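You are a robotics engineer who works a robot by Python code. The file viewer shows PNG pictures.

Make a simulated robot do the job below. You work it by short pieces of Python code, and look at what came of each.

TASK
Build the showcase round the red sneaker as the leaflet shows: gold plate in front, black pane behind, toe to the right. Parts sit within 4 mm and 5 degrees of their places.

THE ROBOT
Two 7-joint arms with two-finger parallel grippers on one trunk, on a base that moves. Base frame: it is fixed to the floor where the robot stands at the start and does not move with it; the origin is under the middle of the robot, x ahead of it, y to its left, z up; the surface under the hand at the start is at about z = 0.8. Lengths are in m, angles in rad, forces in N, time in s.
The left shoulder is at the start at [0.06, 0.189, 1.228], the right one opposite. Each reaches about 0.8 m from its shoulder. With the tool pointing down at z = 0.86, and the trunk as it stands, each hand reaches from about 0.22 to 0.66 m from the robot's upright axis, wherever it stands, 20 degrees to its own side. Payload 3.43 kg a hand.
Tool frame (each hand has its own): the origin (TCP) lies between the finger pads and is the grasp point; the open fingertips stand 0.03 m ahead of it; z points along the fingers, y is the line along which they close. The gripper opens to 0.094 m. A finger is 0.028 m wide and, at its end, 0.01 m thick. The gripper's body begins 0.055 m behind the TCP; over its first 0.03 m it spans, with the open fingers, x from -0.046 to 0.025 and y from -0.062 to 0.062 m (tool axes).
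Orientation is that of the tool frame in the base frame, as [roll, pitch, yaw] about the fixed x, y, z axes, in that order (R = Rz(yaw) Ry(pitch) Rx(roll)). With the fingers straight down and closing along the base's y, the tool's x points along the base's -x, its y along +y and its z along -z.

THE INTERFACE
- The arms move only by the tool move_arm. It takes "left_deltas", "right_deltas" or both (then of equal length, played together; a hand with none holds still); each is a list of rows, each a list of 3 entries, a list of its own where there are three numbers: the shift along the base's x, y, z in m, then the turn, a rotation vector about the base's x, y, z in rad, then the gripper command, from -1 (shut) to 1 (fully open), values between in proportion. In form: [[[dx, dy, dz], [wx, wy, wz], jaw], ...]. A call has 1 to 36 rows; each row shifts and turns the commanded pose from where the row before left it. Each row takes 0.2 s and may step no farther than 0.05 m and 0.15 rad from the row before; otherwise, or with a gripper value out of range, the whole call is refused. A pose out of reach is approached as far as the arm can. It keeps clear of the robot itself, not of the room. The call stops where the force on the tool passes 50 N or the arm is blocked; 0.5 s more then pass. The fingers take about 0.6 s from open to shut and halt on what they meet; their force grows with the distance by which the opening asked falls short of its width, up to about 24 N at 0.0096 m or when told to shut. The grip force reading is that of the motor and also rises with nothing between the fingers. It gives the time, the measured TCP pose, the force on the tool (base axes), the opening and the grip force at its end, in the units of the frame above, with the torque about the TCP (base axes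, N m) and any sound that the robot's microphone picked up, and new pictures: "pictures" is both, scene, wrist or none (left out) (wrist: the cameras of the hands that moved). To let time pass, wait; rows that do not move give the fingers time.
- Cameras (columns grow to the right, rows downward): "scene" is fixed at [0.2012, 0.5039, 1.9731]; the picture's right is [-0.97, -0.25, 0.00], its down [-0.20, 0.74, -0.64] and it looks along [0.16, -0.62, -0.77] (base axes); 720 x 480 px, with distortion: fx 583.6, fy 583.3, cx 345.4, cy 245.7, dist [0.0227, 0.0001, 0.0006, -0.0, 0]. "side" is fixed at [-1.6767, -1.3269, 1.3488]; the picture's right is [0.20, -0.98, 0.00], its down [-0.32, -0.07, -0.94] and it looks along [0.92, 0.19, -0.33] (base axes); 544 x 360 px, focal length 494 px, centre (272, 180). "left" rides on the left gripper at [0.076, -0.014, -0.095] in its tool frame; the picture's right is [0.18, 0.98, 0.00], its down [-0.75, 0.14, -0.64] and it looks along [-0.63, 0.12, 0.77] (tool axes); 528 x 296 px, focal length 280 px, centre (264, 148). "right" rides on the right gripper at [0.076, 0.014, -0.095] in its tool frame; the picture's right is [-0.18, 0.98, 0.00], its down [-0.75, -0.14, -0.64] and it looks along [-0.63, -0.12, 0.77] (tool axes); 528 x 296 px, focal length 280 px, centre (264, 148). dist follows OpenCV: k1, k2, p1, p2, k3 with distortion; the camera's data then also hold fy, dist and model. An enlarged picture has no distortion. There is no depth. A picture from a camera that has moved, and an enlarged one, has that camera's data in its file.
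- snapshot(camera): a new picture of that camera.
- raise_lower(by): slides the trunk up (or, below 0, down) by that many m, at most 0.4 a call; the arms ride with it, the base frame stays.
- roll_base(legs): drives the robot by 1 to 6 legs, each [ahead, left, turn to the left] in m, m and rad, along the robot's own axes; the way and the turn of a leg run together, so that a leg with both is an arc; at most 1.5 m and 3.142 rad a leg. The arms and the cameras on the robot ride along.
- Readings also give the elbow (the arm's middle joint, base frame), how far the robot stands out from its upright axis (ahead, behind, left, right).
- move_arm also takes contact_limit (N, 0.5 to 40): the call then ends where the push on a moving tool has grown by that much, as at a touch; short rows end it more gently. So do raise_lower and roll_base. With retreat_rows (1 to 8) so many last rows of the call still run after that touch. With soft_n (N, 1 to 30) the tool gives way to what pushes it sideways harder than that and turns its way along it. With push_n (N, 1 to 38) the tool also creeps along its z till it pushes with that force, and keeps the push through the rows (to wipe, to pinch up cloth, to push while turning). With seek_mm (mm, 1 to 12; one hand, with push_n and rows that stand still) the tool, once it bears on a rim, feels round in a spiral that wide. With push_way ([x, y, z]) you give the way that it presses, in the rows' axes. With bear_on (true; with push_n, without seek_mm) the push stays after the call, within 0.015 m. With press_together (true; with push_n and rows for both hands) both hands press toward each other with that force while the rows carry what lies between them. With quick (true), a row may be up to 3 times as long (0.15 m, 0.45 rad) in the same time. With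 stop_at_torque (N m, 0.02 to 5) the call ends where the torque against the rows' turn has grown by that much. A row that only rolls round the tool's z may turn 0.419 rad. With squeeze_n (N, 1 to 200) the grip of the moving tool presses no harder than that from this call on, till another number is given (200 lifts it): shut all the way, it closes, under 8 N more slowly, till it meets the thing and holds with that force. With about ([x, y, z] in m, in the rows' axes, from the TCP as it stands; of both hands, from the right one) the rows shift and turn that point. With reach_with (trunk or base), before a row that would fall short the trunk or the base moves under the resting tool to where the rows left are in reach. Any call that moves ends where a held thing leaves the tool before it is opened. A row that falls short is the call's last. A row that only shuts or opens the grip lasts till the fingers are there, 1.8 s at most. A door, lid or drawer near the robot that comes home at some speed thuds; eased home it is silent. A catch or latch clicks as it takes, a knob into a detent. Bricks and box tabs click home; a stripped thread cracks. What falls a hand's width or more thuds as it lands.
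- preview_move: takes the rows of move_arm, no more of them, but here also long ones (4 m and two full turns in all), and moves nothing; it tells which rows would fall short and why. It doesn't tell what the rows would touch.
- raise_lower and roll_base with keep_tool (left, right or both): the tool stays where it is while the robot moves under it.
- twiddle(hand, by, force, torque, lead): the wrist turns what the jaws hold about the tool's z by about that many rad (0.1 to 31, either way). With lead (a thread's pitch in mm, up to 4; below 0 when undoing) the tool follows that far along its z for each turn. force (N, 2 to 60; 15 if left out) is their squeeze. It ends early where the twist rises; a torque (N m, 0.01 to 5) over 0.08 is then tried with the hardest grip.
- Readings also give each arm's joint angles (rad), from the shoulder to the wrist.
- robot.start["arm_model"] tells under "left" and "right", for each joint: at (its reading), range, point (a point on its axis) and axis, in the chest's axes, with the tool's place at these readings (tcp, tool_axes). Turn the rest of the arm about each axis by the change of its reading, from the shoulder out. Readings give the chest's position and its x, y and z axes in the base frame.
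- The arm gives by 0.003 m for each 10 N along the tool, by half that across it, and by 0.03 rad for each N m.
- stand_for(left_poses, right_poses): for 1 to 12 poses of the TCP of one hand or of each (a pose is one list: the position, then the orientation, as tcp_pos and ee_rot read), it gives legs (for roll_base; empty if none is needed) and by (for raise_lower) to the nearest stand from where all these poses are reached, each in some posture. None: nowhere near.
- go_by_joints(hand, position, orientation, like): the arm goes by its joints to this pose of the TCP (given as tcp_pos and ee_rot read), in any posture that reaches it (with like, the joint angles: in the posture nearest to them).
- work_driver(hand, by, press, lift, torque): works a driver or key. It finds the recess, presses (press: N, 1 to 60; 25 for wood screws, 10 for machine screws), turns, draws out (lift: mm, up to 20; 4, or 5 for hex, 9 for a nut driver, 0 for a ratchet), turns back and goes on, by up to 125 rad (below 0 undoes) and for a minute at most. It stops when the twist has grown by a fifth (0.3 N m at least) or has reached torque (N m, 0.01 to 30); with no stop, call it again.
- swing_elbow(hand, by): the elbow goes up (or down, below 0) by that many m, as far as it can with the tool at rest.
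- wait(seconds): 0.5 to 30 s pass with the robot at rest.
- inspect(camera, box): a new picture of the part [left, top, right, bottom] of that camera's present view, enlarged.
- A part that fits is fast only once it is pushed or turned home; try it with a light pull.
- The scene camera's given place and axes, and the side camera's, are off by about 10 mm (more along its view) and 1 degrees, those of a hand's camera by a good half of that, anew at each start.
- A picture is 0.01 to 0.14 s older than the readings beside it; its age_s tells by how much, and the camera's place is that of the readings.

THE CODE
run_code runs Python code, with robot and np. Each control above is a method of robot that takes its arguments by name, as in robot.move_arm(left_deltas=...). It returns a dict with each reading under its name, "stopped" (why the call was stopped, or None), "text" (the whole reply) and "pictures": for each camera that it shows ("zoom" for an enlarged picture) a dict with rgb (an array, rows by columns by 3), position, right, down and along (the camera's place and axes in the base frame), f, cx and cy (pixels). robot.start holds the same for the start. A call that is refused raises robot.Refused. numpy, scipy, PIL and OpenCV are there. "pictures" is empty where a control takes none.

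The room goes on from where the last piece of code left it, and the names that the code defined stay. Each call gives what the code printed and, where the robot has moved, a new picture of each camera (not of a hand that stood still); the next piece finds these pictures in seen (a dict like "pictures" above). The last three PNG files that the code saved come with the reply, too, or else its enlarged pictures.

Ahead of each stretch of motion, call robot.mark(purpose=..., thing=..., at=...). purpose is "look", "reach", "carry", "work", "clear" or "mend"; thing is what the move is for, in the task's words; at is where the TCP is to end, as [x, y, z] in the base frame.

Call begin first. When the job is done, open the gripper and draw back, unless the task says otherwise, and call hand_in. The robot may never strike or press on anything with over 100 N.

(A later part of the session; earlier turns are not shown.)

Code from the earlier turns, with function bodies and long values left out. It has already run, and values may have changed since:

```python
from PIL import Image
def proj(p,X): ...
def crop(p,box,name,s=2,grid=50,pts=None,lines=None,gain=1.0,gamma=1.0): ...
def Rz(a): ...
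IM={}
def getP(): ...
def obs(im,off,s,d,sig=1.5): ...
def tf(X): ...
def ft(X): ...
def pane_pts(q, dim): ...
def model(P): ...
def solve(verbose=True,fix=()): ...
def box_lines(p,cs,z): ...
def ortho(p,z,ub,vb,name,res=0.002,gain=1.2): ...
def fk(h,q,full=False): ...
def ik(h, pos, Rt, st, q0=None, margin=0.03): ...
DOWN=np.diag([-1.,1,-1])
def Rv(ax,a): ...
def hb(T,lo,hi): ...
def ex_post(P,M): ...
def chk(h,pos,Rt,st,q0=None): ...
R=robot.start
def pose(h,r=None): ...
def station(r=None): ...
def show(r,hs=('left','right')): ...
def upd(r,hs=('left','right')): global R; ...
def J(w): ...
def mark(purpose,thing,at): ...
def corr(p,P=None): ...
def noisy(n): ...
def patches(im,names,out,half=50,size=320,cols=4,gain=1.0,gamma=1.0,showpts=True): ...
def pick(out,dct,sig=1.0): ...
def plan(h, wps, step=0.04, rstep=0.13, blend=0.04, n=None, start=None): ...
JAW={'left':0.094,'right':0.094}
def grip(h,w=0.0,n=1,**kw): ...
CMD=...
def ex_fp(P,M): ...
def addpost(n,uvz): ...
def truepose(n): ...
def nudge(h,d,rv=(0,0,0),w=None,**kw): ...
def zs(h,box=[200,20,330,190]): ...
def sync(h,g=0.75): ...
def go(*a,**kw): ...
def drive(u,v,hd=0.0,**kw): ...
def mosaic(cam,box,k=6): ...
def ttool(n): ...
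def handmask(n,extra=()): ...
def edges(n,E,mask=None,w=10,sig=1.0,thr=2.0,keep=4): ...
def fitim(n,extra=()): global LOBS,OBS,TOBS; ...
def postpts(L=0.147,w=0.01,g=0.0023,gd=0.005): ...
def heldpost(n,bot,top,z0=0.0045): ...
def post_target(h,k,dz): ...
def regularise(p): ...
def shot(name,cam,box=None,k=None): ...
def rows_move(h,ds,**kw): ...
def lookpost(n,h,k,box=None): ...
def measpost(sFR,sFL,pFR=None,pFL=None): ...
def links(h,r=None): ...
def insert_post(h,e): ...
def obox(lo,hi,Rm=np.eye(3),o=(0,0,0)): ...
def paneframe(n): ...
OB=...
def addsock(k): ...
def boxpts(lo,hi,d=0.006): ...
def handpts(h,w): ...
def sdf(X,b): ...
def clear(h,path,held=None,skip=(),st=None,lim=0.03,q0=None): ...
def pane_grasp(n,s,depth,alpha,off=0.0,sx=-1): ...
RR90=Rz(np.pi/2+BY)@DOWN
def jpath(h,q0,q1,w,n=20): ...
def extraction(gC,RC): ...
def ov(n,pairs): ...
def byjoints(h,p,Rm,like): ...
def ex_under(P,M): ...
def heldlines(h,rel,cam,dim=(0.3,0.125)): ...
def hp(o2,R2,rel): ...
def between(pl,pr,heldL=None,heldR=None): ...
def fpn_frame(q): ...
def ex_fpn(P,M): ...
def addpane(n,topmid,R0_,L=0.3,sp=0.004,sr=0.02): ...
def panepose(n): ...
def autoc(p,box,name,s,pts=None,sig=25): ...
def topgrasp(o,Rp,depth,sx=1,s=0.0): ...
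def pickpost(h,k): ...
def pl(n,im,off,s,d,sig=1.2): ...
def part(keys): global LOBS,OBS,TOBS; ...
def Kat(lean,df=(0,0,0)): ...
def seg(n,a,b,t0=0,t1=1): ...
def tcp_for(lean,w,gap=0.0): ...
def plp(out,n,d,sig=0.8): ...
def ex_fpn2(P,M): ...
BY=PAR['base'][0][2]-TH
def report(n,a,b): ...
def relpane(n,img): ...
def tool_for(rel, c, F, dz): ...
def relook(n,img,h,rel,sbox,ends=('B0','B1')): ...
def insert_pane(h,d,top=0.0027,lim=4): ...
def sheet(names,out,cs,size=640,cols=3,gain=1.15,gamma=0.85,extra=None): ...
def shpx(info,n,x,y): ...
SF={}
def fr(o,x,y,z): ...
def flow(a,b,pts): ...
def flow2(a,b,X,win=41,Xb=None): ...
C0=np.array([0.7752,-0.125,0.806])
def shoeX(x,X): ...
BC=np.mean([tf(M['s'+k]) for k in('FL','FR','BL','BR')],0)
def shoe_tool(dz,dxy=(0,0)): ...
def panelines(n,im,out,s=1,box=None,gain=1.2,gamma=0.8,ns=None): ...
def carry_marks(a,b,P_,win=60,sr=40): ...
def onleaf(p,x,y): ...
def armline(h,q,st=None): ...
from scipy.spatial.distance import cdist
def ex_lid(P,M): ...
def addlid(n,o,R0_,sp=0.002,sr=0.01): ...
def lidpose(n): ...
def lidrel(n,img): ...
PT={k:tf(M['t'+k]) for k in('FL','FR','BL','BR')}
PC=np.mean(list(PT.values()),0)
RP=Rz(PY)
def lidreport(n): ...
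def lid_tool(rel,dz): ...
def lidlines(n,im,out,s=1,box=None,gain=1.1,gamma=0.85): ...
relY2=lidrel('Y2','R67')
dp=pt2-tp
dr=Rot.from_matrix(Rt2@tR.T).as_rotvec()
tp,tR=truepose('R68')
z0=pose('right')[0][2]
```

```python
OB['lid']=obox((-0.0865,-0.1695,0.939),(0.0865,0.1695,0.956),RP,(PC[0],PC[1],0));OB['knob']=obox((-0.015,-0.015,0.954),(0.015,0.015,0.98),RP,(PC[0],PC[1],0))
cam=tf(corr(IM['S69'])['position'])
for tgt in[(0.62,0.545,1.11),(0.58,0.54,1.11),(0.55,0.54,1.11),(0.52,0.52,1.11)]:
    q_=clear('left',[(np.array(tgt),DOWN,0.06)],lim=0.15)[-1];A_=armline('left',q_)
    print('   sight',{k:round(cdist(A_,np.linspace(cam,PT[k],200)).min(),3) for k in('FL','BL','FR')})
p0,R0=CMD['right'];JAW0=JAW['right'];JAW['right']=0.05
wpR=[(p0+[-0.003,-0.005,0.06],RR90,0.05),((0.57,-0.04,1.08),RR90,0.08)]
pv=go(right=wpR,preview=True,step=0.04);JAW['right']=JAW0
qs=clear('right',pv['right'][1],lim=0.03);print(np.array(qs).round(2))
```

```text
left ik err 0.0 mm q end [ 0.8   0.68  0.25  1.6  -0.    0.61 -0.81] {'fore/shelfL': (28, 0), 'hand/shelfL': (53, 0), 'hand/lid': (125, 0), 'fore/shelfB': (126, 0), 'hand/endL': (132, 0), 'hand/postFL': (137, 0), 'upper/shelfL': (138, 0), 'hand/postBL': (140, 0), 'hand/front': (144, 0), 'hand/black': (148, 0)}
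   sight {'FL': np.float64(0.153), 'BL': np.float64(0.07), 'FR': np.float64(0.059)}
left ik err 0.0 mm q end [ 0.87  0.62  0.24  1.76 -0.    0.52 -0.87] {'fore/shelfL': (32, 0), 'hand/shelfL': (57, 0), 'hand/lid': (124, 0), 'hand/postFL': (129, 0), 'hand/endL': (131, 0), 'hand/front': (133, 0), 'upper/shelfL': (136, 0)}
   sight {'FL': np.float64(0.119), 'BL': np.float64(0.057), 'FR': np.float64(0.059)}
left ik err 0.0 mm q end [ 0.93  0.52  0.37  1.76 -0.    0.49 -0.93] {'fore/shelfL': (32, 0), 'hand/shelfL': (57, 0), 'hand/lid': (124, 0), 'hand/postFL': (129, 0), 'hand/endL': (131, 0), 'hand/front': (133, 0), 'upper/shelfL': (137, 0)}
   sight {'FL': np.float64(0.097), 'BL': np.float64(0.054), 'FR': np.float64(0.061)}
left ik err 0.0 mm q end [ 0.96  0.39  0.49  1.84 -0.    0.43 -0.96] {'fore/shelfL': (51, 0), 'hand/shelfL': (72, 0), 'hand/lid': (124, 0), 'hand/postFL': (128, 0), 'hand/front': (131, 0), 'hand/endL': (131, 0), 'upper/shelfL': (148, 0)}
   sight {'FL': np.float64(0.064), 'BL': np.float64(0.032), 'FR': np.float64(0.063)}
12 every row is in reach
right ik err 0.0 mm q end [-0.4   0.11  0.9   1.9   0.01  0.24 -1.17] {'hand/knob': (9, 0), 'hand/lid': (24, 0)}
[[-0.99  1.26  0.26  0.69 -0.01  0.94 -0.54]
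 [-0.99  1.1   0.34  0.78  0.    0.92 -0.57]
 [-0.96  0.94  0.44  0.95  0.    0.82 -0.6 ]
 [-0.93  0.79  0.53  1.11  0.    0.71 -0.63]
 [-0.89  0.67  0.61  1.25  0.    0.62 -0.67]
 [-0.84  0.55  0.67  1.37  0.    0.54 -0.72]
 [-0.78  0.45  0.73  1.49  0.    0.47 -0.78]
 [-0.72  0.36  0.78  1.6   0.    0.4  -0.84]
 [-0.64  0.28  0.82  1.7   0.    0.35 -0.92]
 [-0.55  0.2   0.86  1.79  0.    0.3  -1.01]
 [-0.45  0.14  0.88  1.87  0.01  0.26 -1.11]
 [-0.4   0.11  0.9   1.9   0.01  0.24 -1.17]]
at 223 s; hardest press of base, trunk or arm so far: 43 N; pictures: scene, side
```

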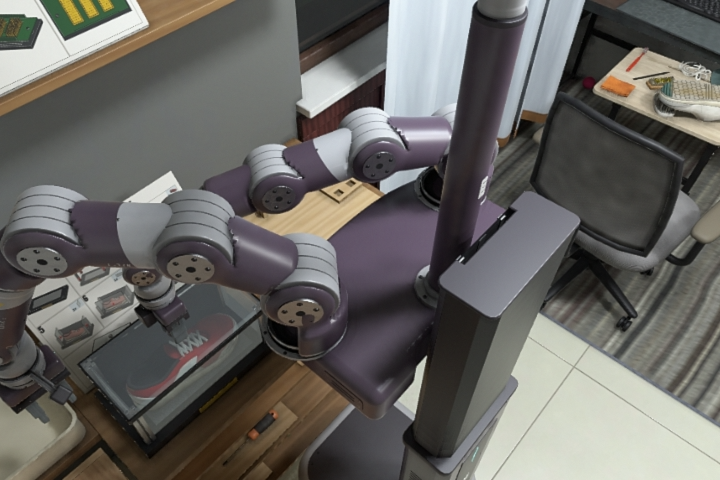

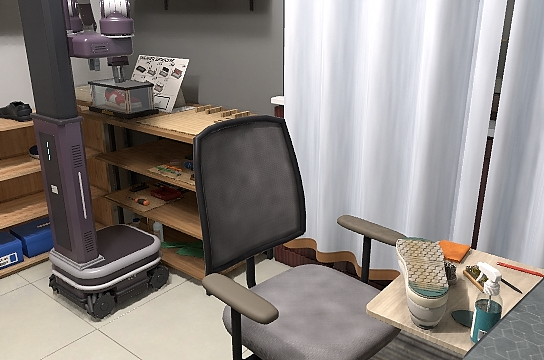

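```python
mark('clear','lid',(0.58,-0.02,1.08))
grip('right',0.05)
go(right=[(p0+[-0.003,-0.005,0.06],RR90,0.05),((0.58,-0.02,1.08),RR90,0.094)],step=0.042)
shot('S70','scene',[55,245,290,465]);shot('D70','side',[80,55,165,120]);shot('L70','left',[0,0,264,230])
addlid('Y5',PC+[0,0,0.003],RP,sp=0.003,sr=0.02)
patches('S70',['Y5TFL','Y5TBL','tFR'],'c1.png',half=60,size=600,cols=3,gain=1.5,gamma=0.7,showpts=False)
patches('D70',['Y5BFL','Y5BFR','Y5BBR'],'c2.png',half=40,size=600,cols=3,gain=1.3,gamma=0.75,showpts=False)
crop(IM['S70'],[0,0,1410,1320],'b.png',s=1,grid=0,gain=1.2,gamma=0.8,pts=proj(corr(IM['S70']),ft(np.array([BC[0],BC[1],0.825])+(np.array(list(SF.values()))-C0)@Rz(BY-0.007).T)))
```

```text
t 223.3 stopped None st [0.2645 0.0432 0.0039 1.3251]
  right [0.6232 0.3174 0.9883] rot [-0.0175  0.0092  1.5352] F [-0.1  0.2 -0.3] T [-0.    0.02  0.  ] w 0.0497 g 0.0
   ["right joints allow a turn about the tool's z of: [3.491, -2.443]", 'hardest press of base, trunk or arm so far: 43 N', 'stops so far: 1']
t 226.0 stopped None st [0.2624 0.0424 0.0039 1.3269]
  right [ 0.5798 -0.0198  1.079 ] rot [-0.0036 -0.0052  1.5642] F [-0.7 -0.1  0.1] T [-0.01 -0.    0.02] w 0.0919 g 0.1
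   ["right joints allow a turn about the tool's z of: [4.014, -1.92]", 'hardest press of base, trunk or arm so far: 43 N', 'stops so far: 1']
   err right [-0.2  0.2 -1. ] [ 0.001  -0.0056  0.0031]
at 226 s; hardest press of base, trunk or arm so far: 43 N; pictures: scene, right, side, c1.png, c2.png, b.png
```

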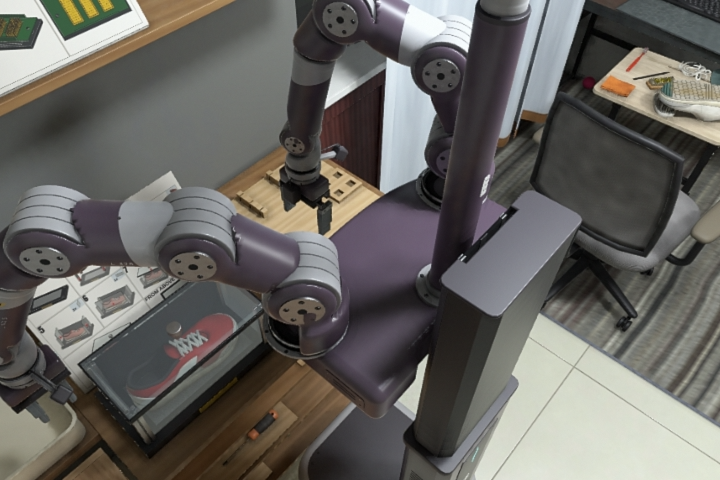

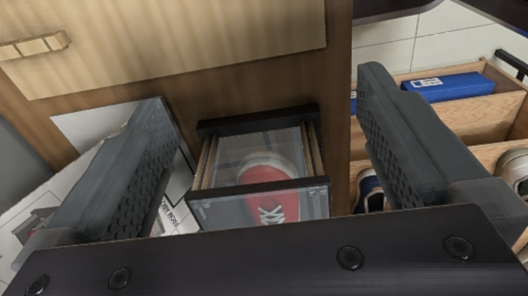

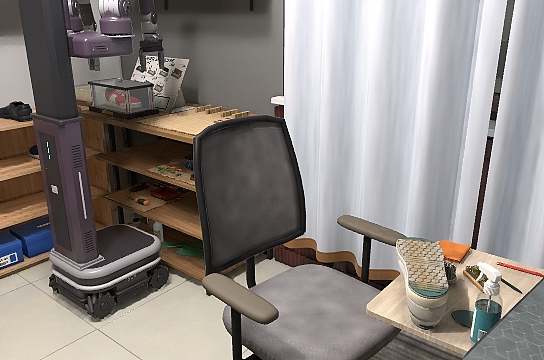

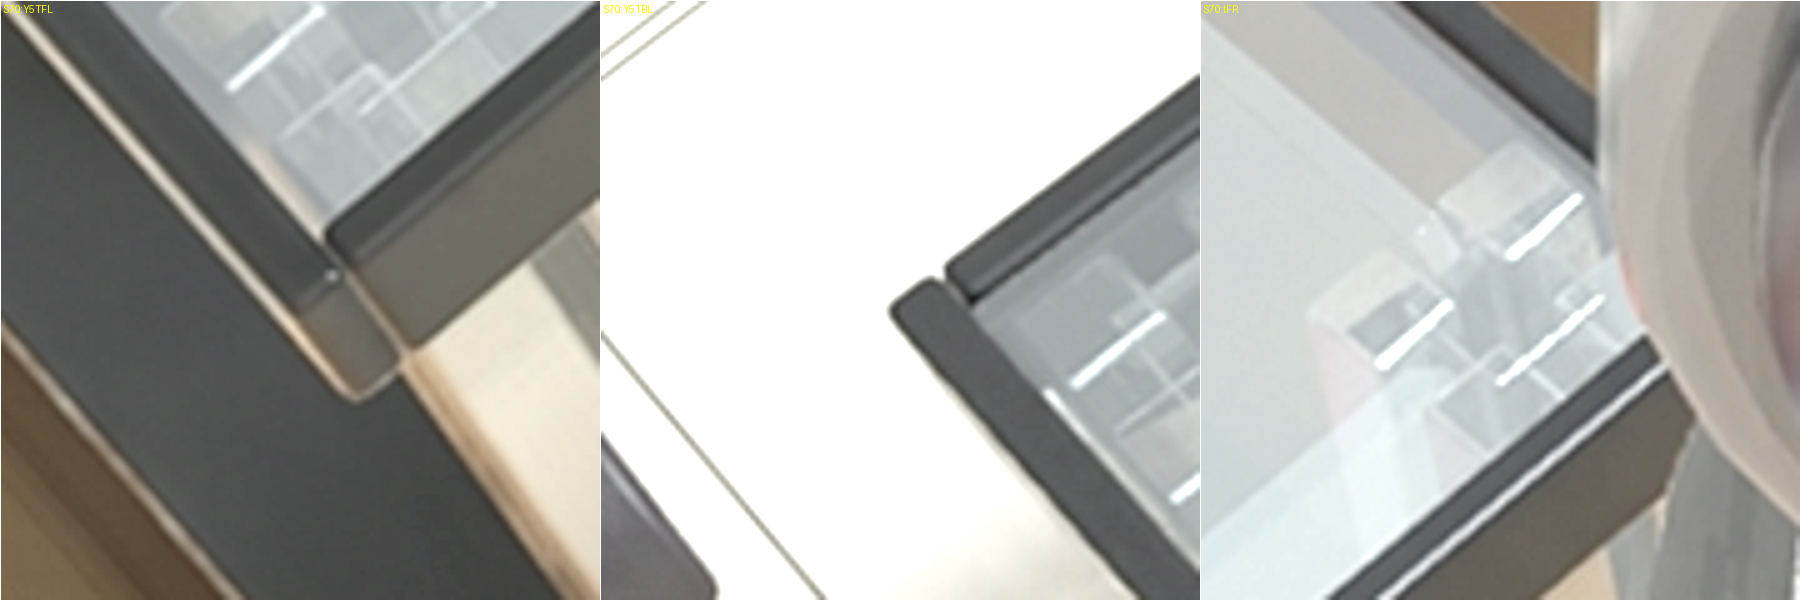

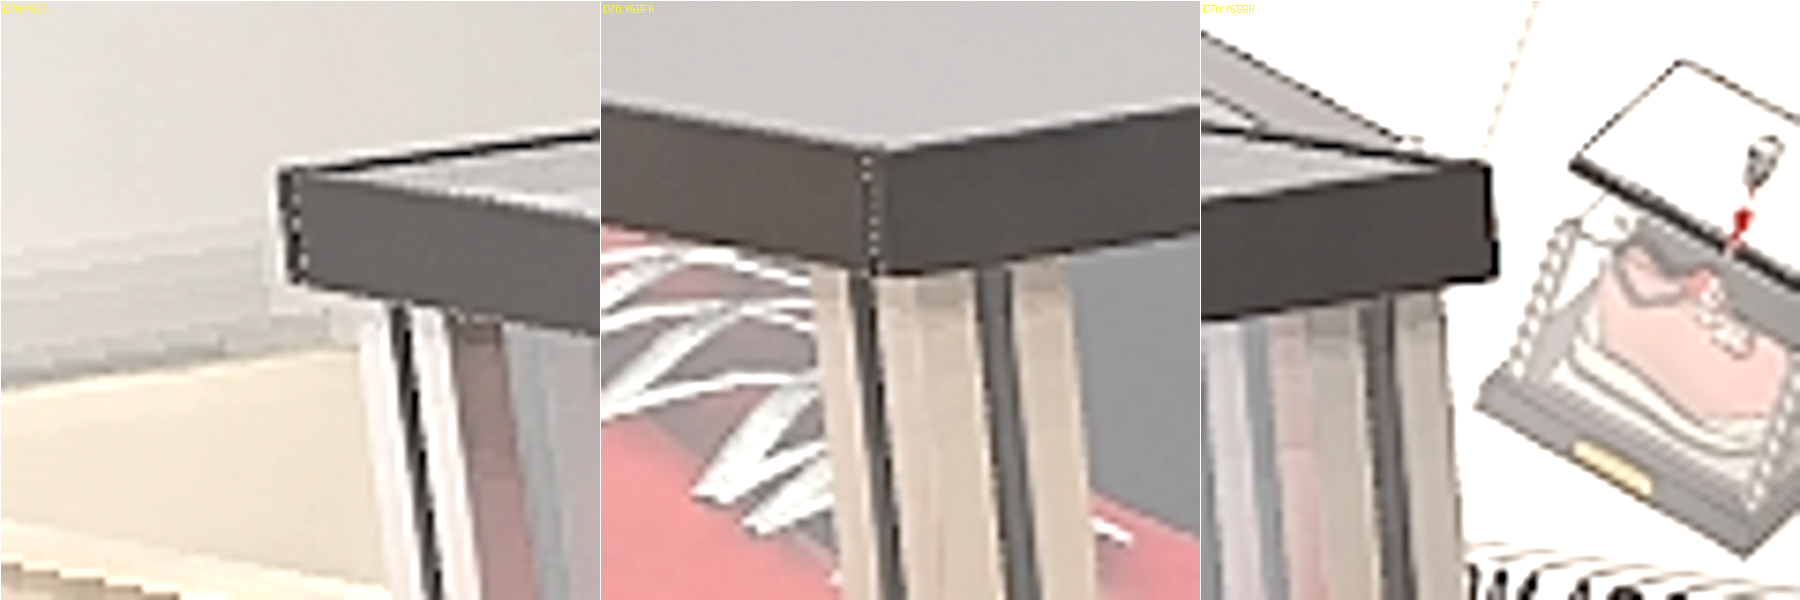

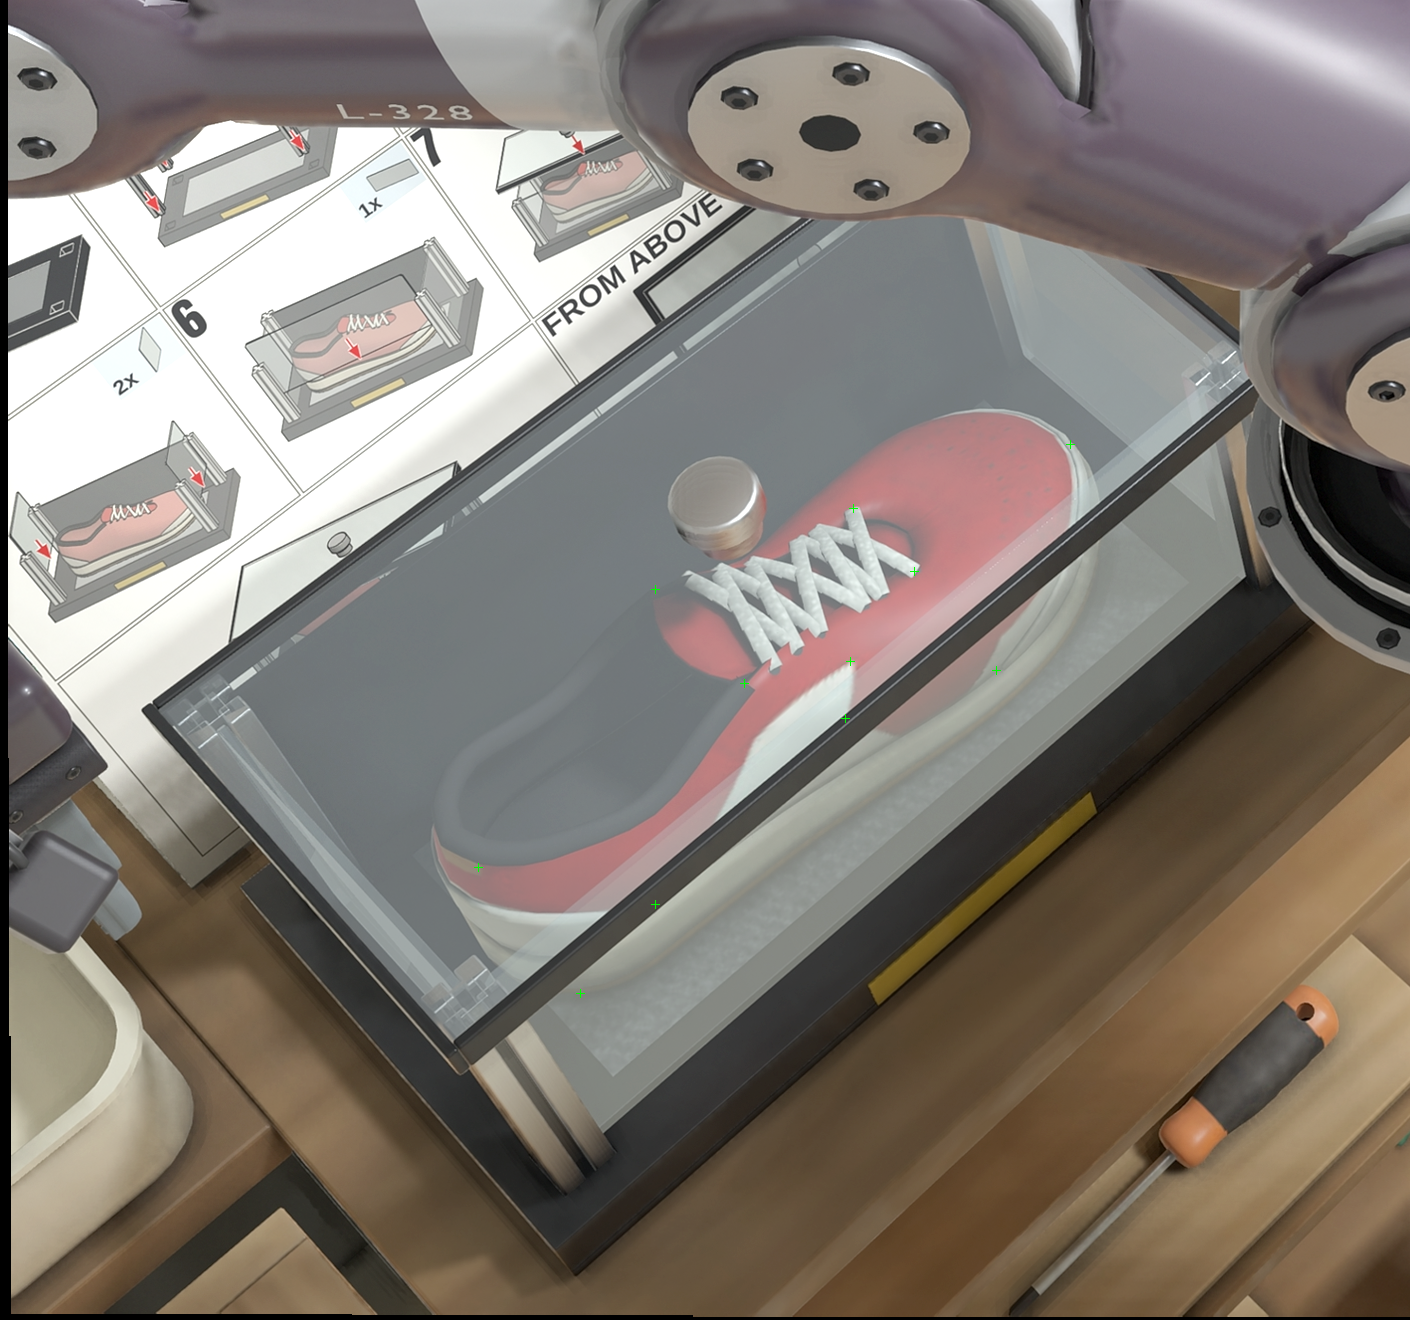

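```python
plp('c1.png','Y5',{'BFL-BBL':[(20,25),(180,205),(338,381),(1120,588)],'BFL-BFR':[(420,347),(590,206),(1540,592),(1680,480)],'IFL-IFR':[(342,217),(590,12),(1345,587),(1640,342)],'TBL-TBR':[(960,252),(1190,79)],'IFR-IBR':[(1410,8),(1585,153)]},sig=0.7)
plp('c2.png','Y5',{'BFL-BFR':[(330,289),(590,332),(620,229),(860,273)],'BFR-BBR':[(950,270),(1180,236),(1220,319),(1480,281)],'TFL-BFL':[(278,178),(289,275)],'TBR-BBR':[(1492,170),(1501,272)],'TFL-TBL':[(330,163),(590,130)]},sig=0.6)
part(['fpn_Y5']);o_,R_=lidreport('Y5')
a0=np.asarray(robot.start['pictures']['scene']['rgb']).astype(np.uint8);a1=np.asarray(robot.snapshot(camera='scene')['pictures']['scene']['rgb']).astype(np.uint8)
b0=np.asarray(robot.start['pictures']['side']['rgb']).astype(np.uint8);b1=np.asarray(robot.snapshot(camera='side')['pictures']['side']['rgb']).astype(np.uint8)
Image.fromarray(np.hstack([a0,a1])).save('a.png');Image.fromarray(np.hstack([b0,b1])).resize((1632,540)).save('b.png')
shot('R70','right',[150,80,380,240],k=6);crop(IM['R70'],[0,0,1380,960],'c.png',s=0.9,grid=0,gain=1.3,gamma=0.7)
```

```text
fpn_Y5 [ 0.6229  0.3187  0.9564 -0.0028 -0.0002  0.0006] +- [0.0002 0.0001 0.0002 0.0012 0.0019 0.001 ]
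rms 0.9671503962526963 [('S70', 'Y5BFL-Y5BFR', [-1.8]), ('S70', 'Y5IFL-Y5IFR', [1.8]), ('S70', 'Y5IFL-Y5IFR', [1.9])]
centre off mm [-0.6  0.9  5.2] turn needed [ 0.0028  0.0002 -0.0006]
   FL play u,v mm 2.1 2.0 rim over post -10.2
   FR play u,v mm 1.9 0.2 rim over post -9.6
   BL play u,v mm 0.6 1.7 rim over post -10.0
   BR play u,v mm 0.8 0.1 rim over post -9.6
at 226 s; hardest press of base, trunk or arm so far: 43 N; pictures: a.png, b.png, c.png
```

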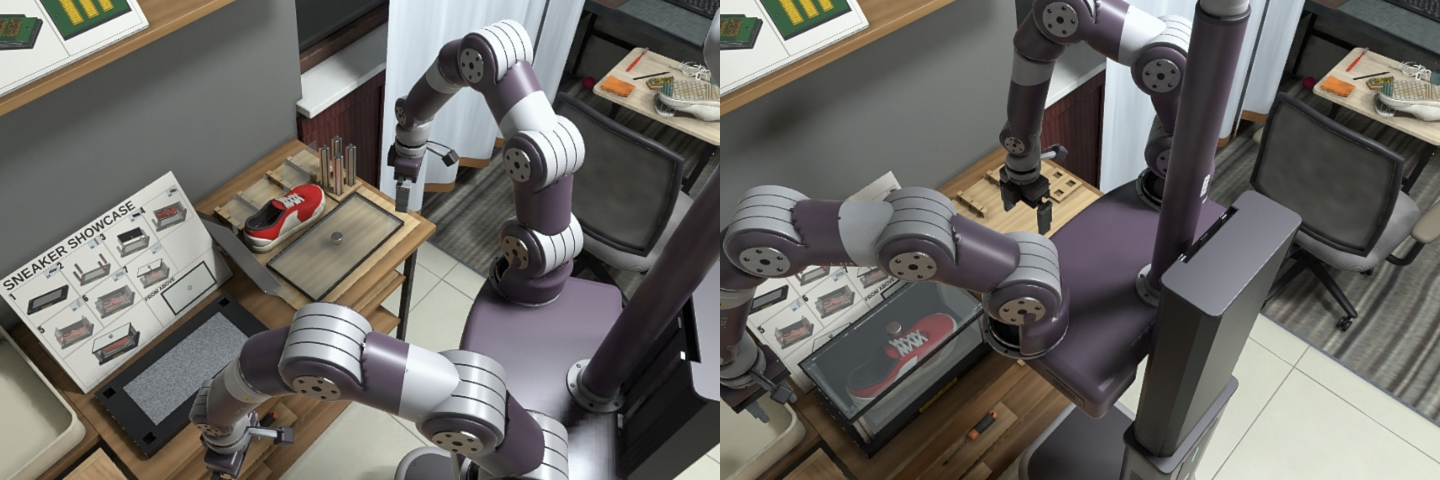

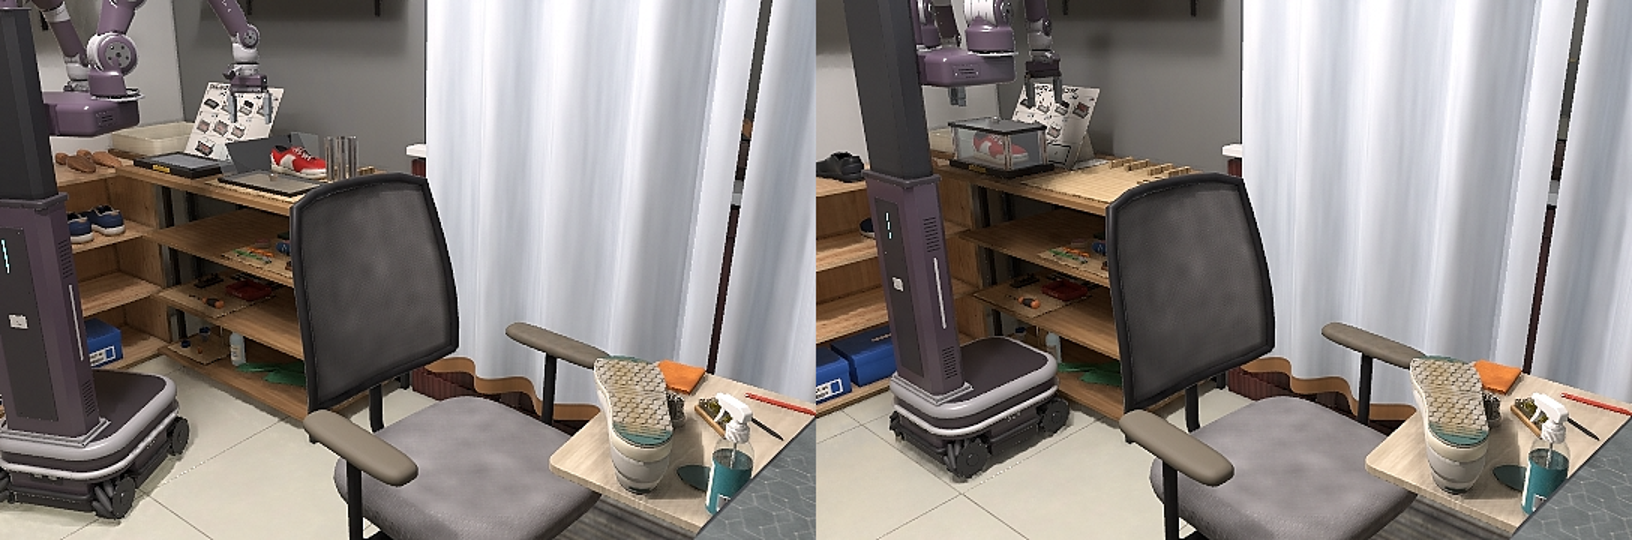

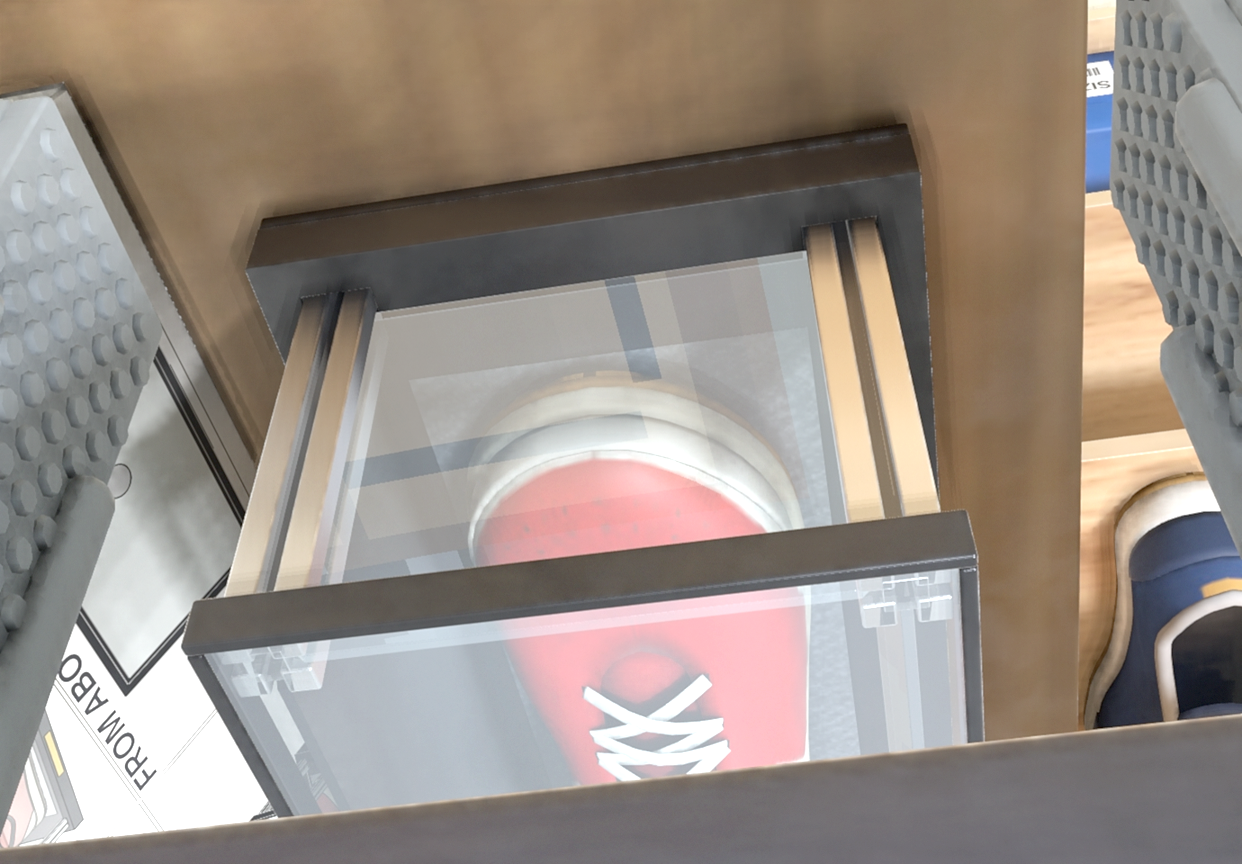

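```python
shot('L71','left',[100,100,190,175],k=6);crop(IM['L71'],[0,0,540,450],'a.png',s=2.2,grid=0,gain=1.1,gamma=1.0)
crop(IM['R70'],[880,540,1130,760],'b.png',s=4.5,grid=0,gain=1.0,gamma=1.1)
crop(corr(IM['L68']),[480,420,700,720],'c.png',s=3.5,grid=0,gain=1.2,gamma=0.8)
```

```text
at 226 s; hardest press of base, trunk or arm so far: 43 N; pictures: a.png, b.png, c.png
```

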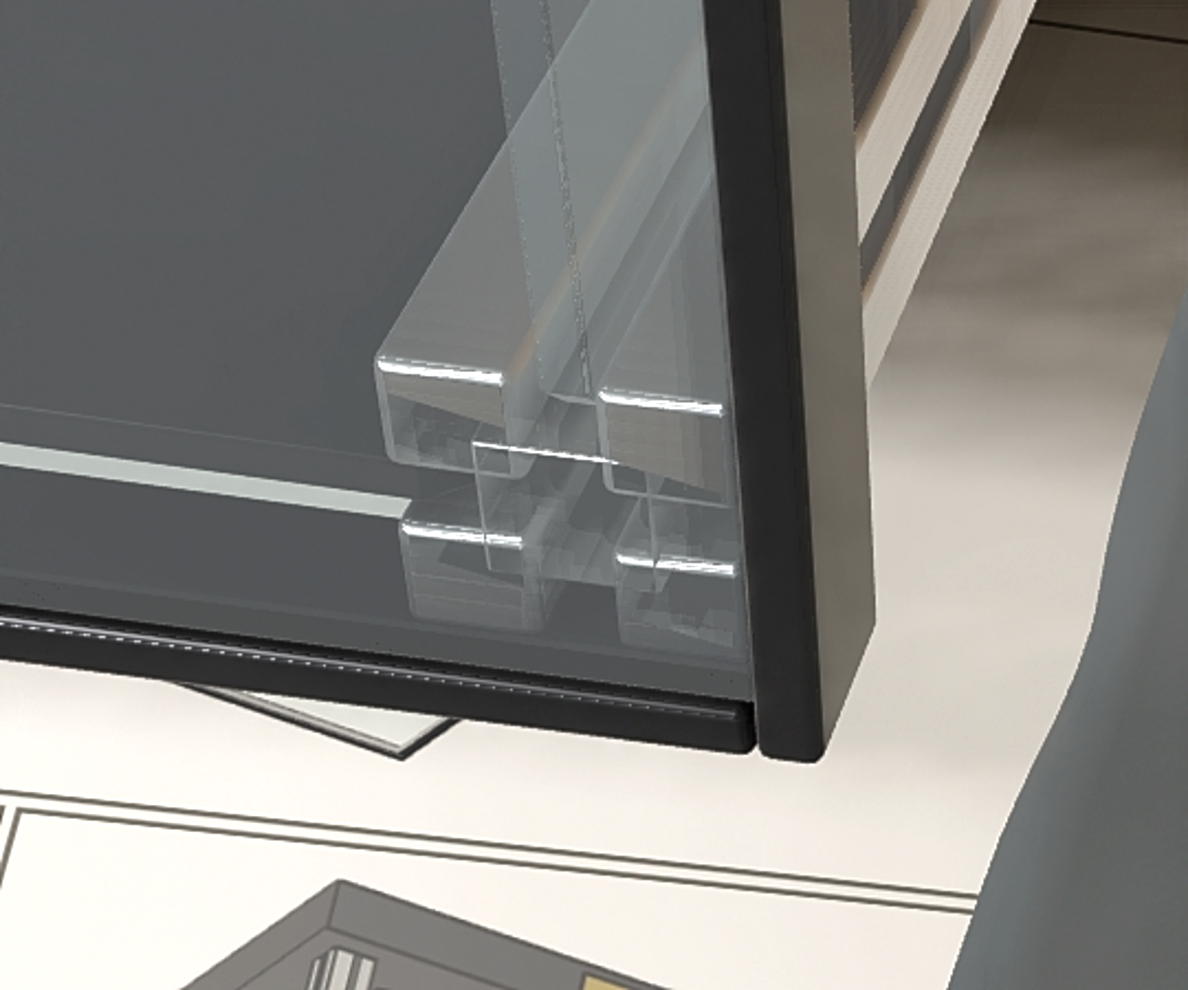

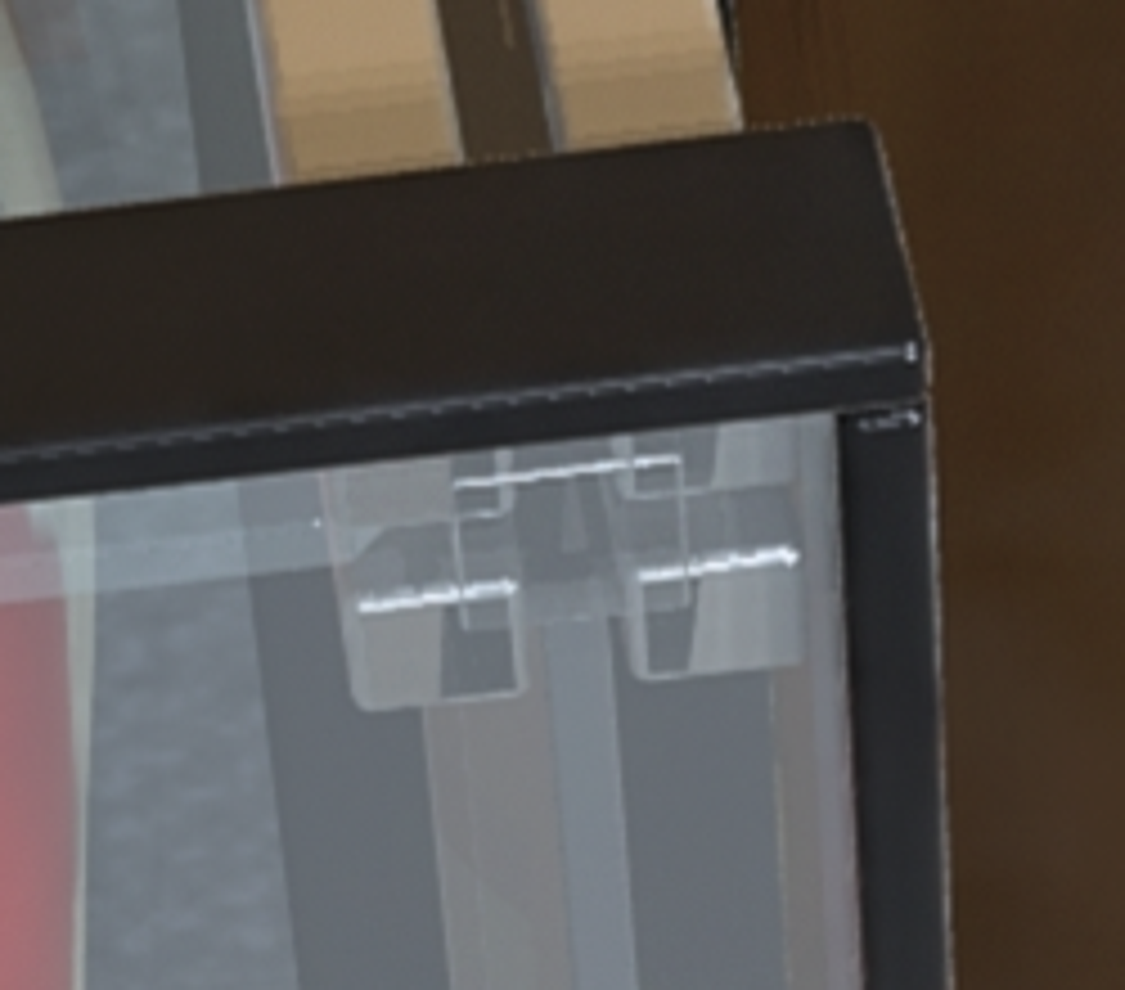

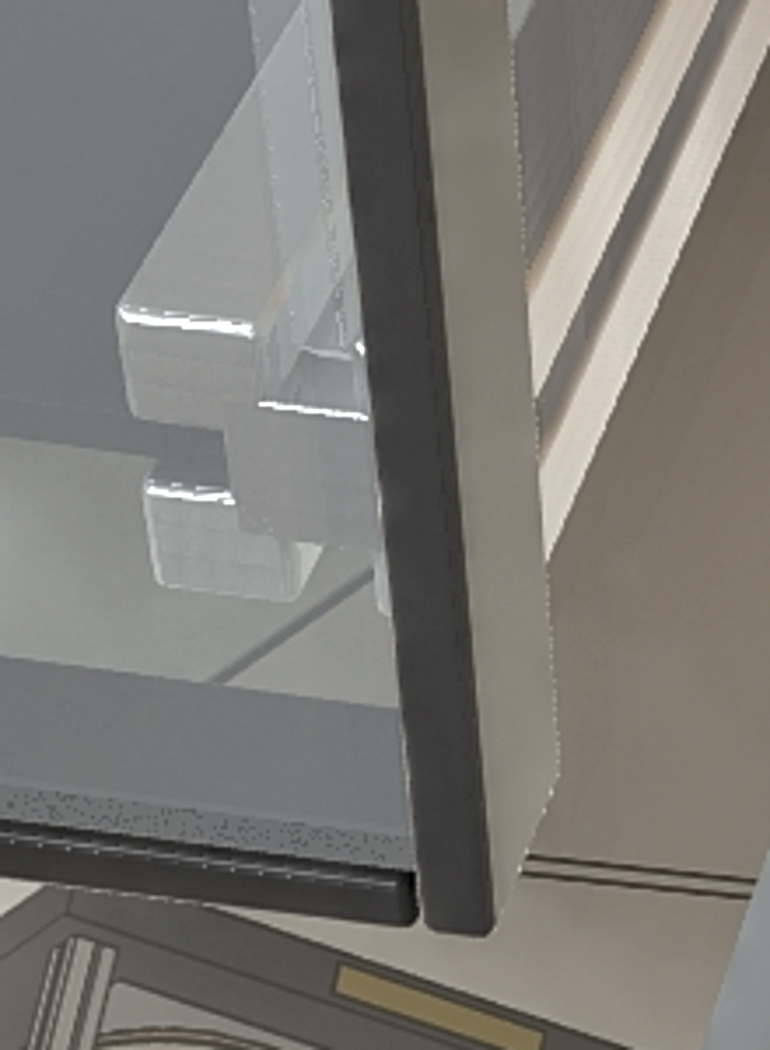

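```python
p0,R0=CMD['left'];endp=np.array([0.52,0.515,1.11])
wp=[(endp,R0,0.094)]
pa=plan('left',wp,0.04,start=CMD['left'])[1];qs=clear('left',pa,lim=0.08)
ok=min(min(float(sdf(p_+handpts('left',w_)@R_.T,OB[k]).min()) for k in('lid','knob','shelfL')) for p_,R_,w_ in pa)>0.03
if ok:
    mark('clear','showcase',endp);go(left=wp,step=0.04)
shot('D72','side',[70,45,175,125]);crop(IM['D72'],[0,0,630,480],'a.png',s=2,grid=0,gain=1.15,gamma=0.85)
```

```text
left ik err 0.0 mm q end [ 0.95  0.32  0.61  1.76  0.    0.44 -0.96] {'fore/shelfL': (49, 0), 'hand/lid': (61, 0), 'hand/endL': (72, 0), 'hand/postFL': (76, 0.5), 'hand/shelfL': (77, 4)}
t 228.2 stopped None st [0.2619 0.0423 0.0039 1.3269]
  left [0.5197 0.5137 1.1098] rot [ 0.0006 -0.007  -0.001 ] F [-0.3 -1.2  0. ] T [0.01 0.03 0.  ] w 0.094 g 0.1
   ["left joints allow a turn about the tool's z of: [1.92, -3.84]", 'hardest press of base, trunk or arm so far: 43 N', 'stops so far: 1']
   err left [-0.3 -1.3 -0.2] [-0.001  -0.002   0.0021]
at 228 s; hardest press of base, trunk or arm so far: 43 N; pictures: scene, left, side, a.png
```

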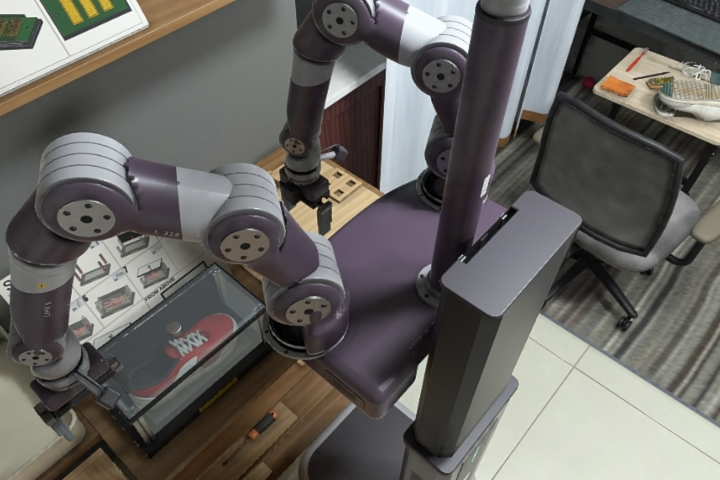

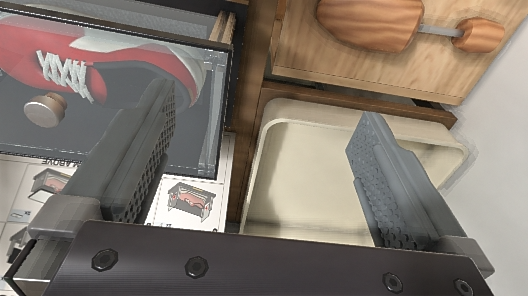

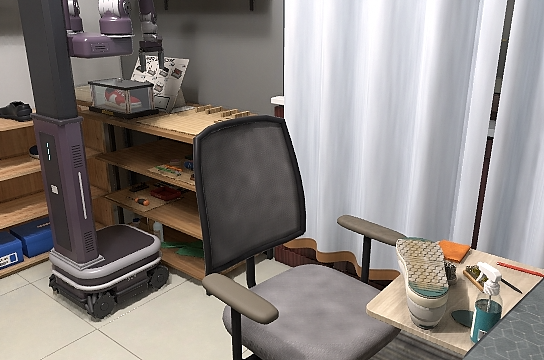

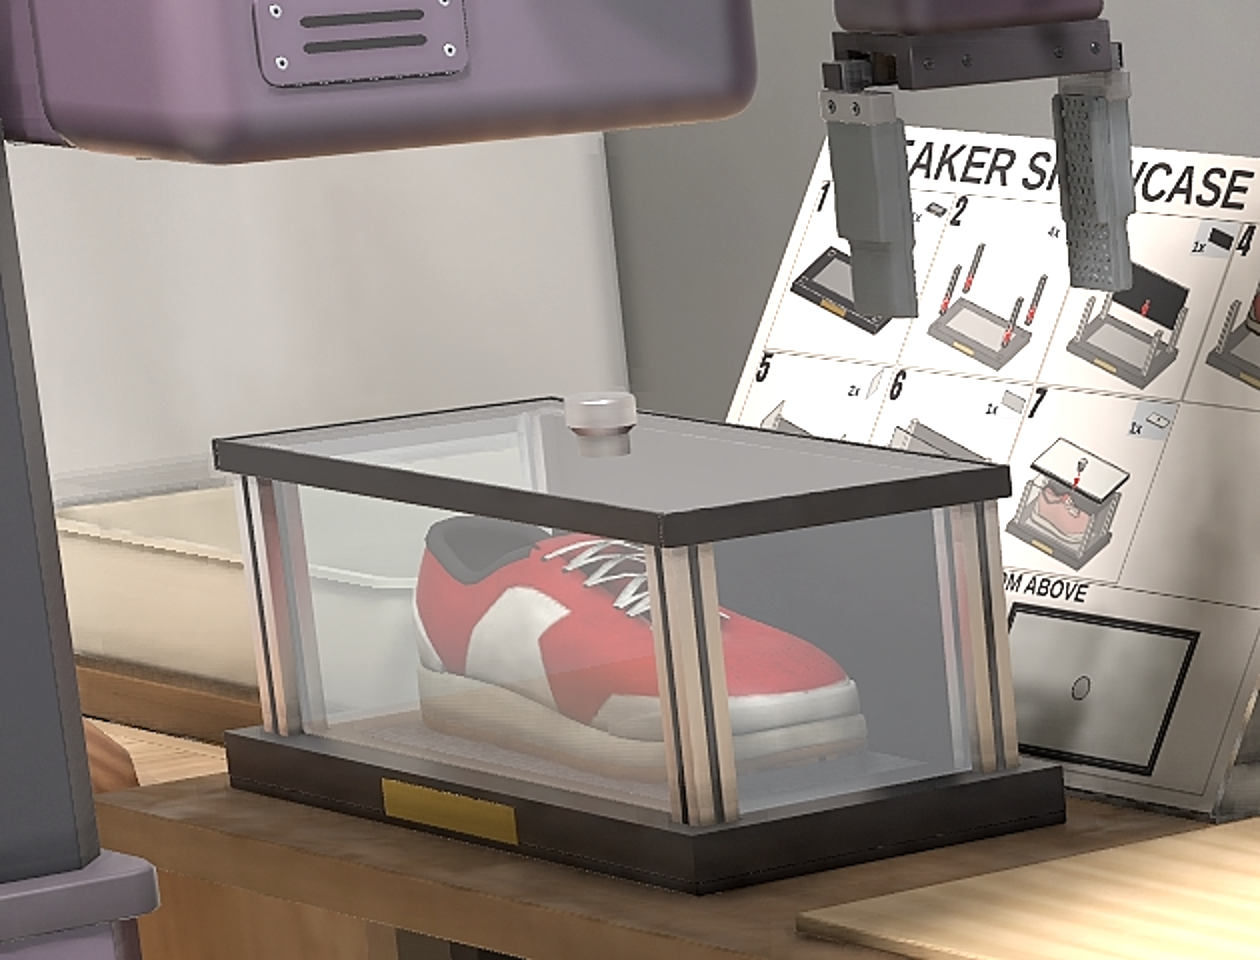

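Request:
hand_in()

```text
Handed in.
```

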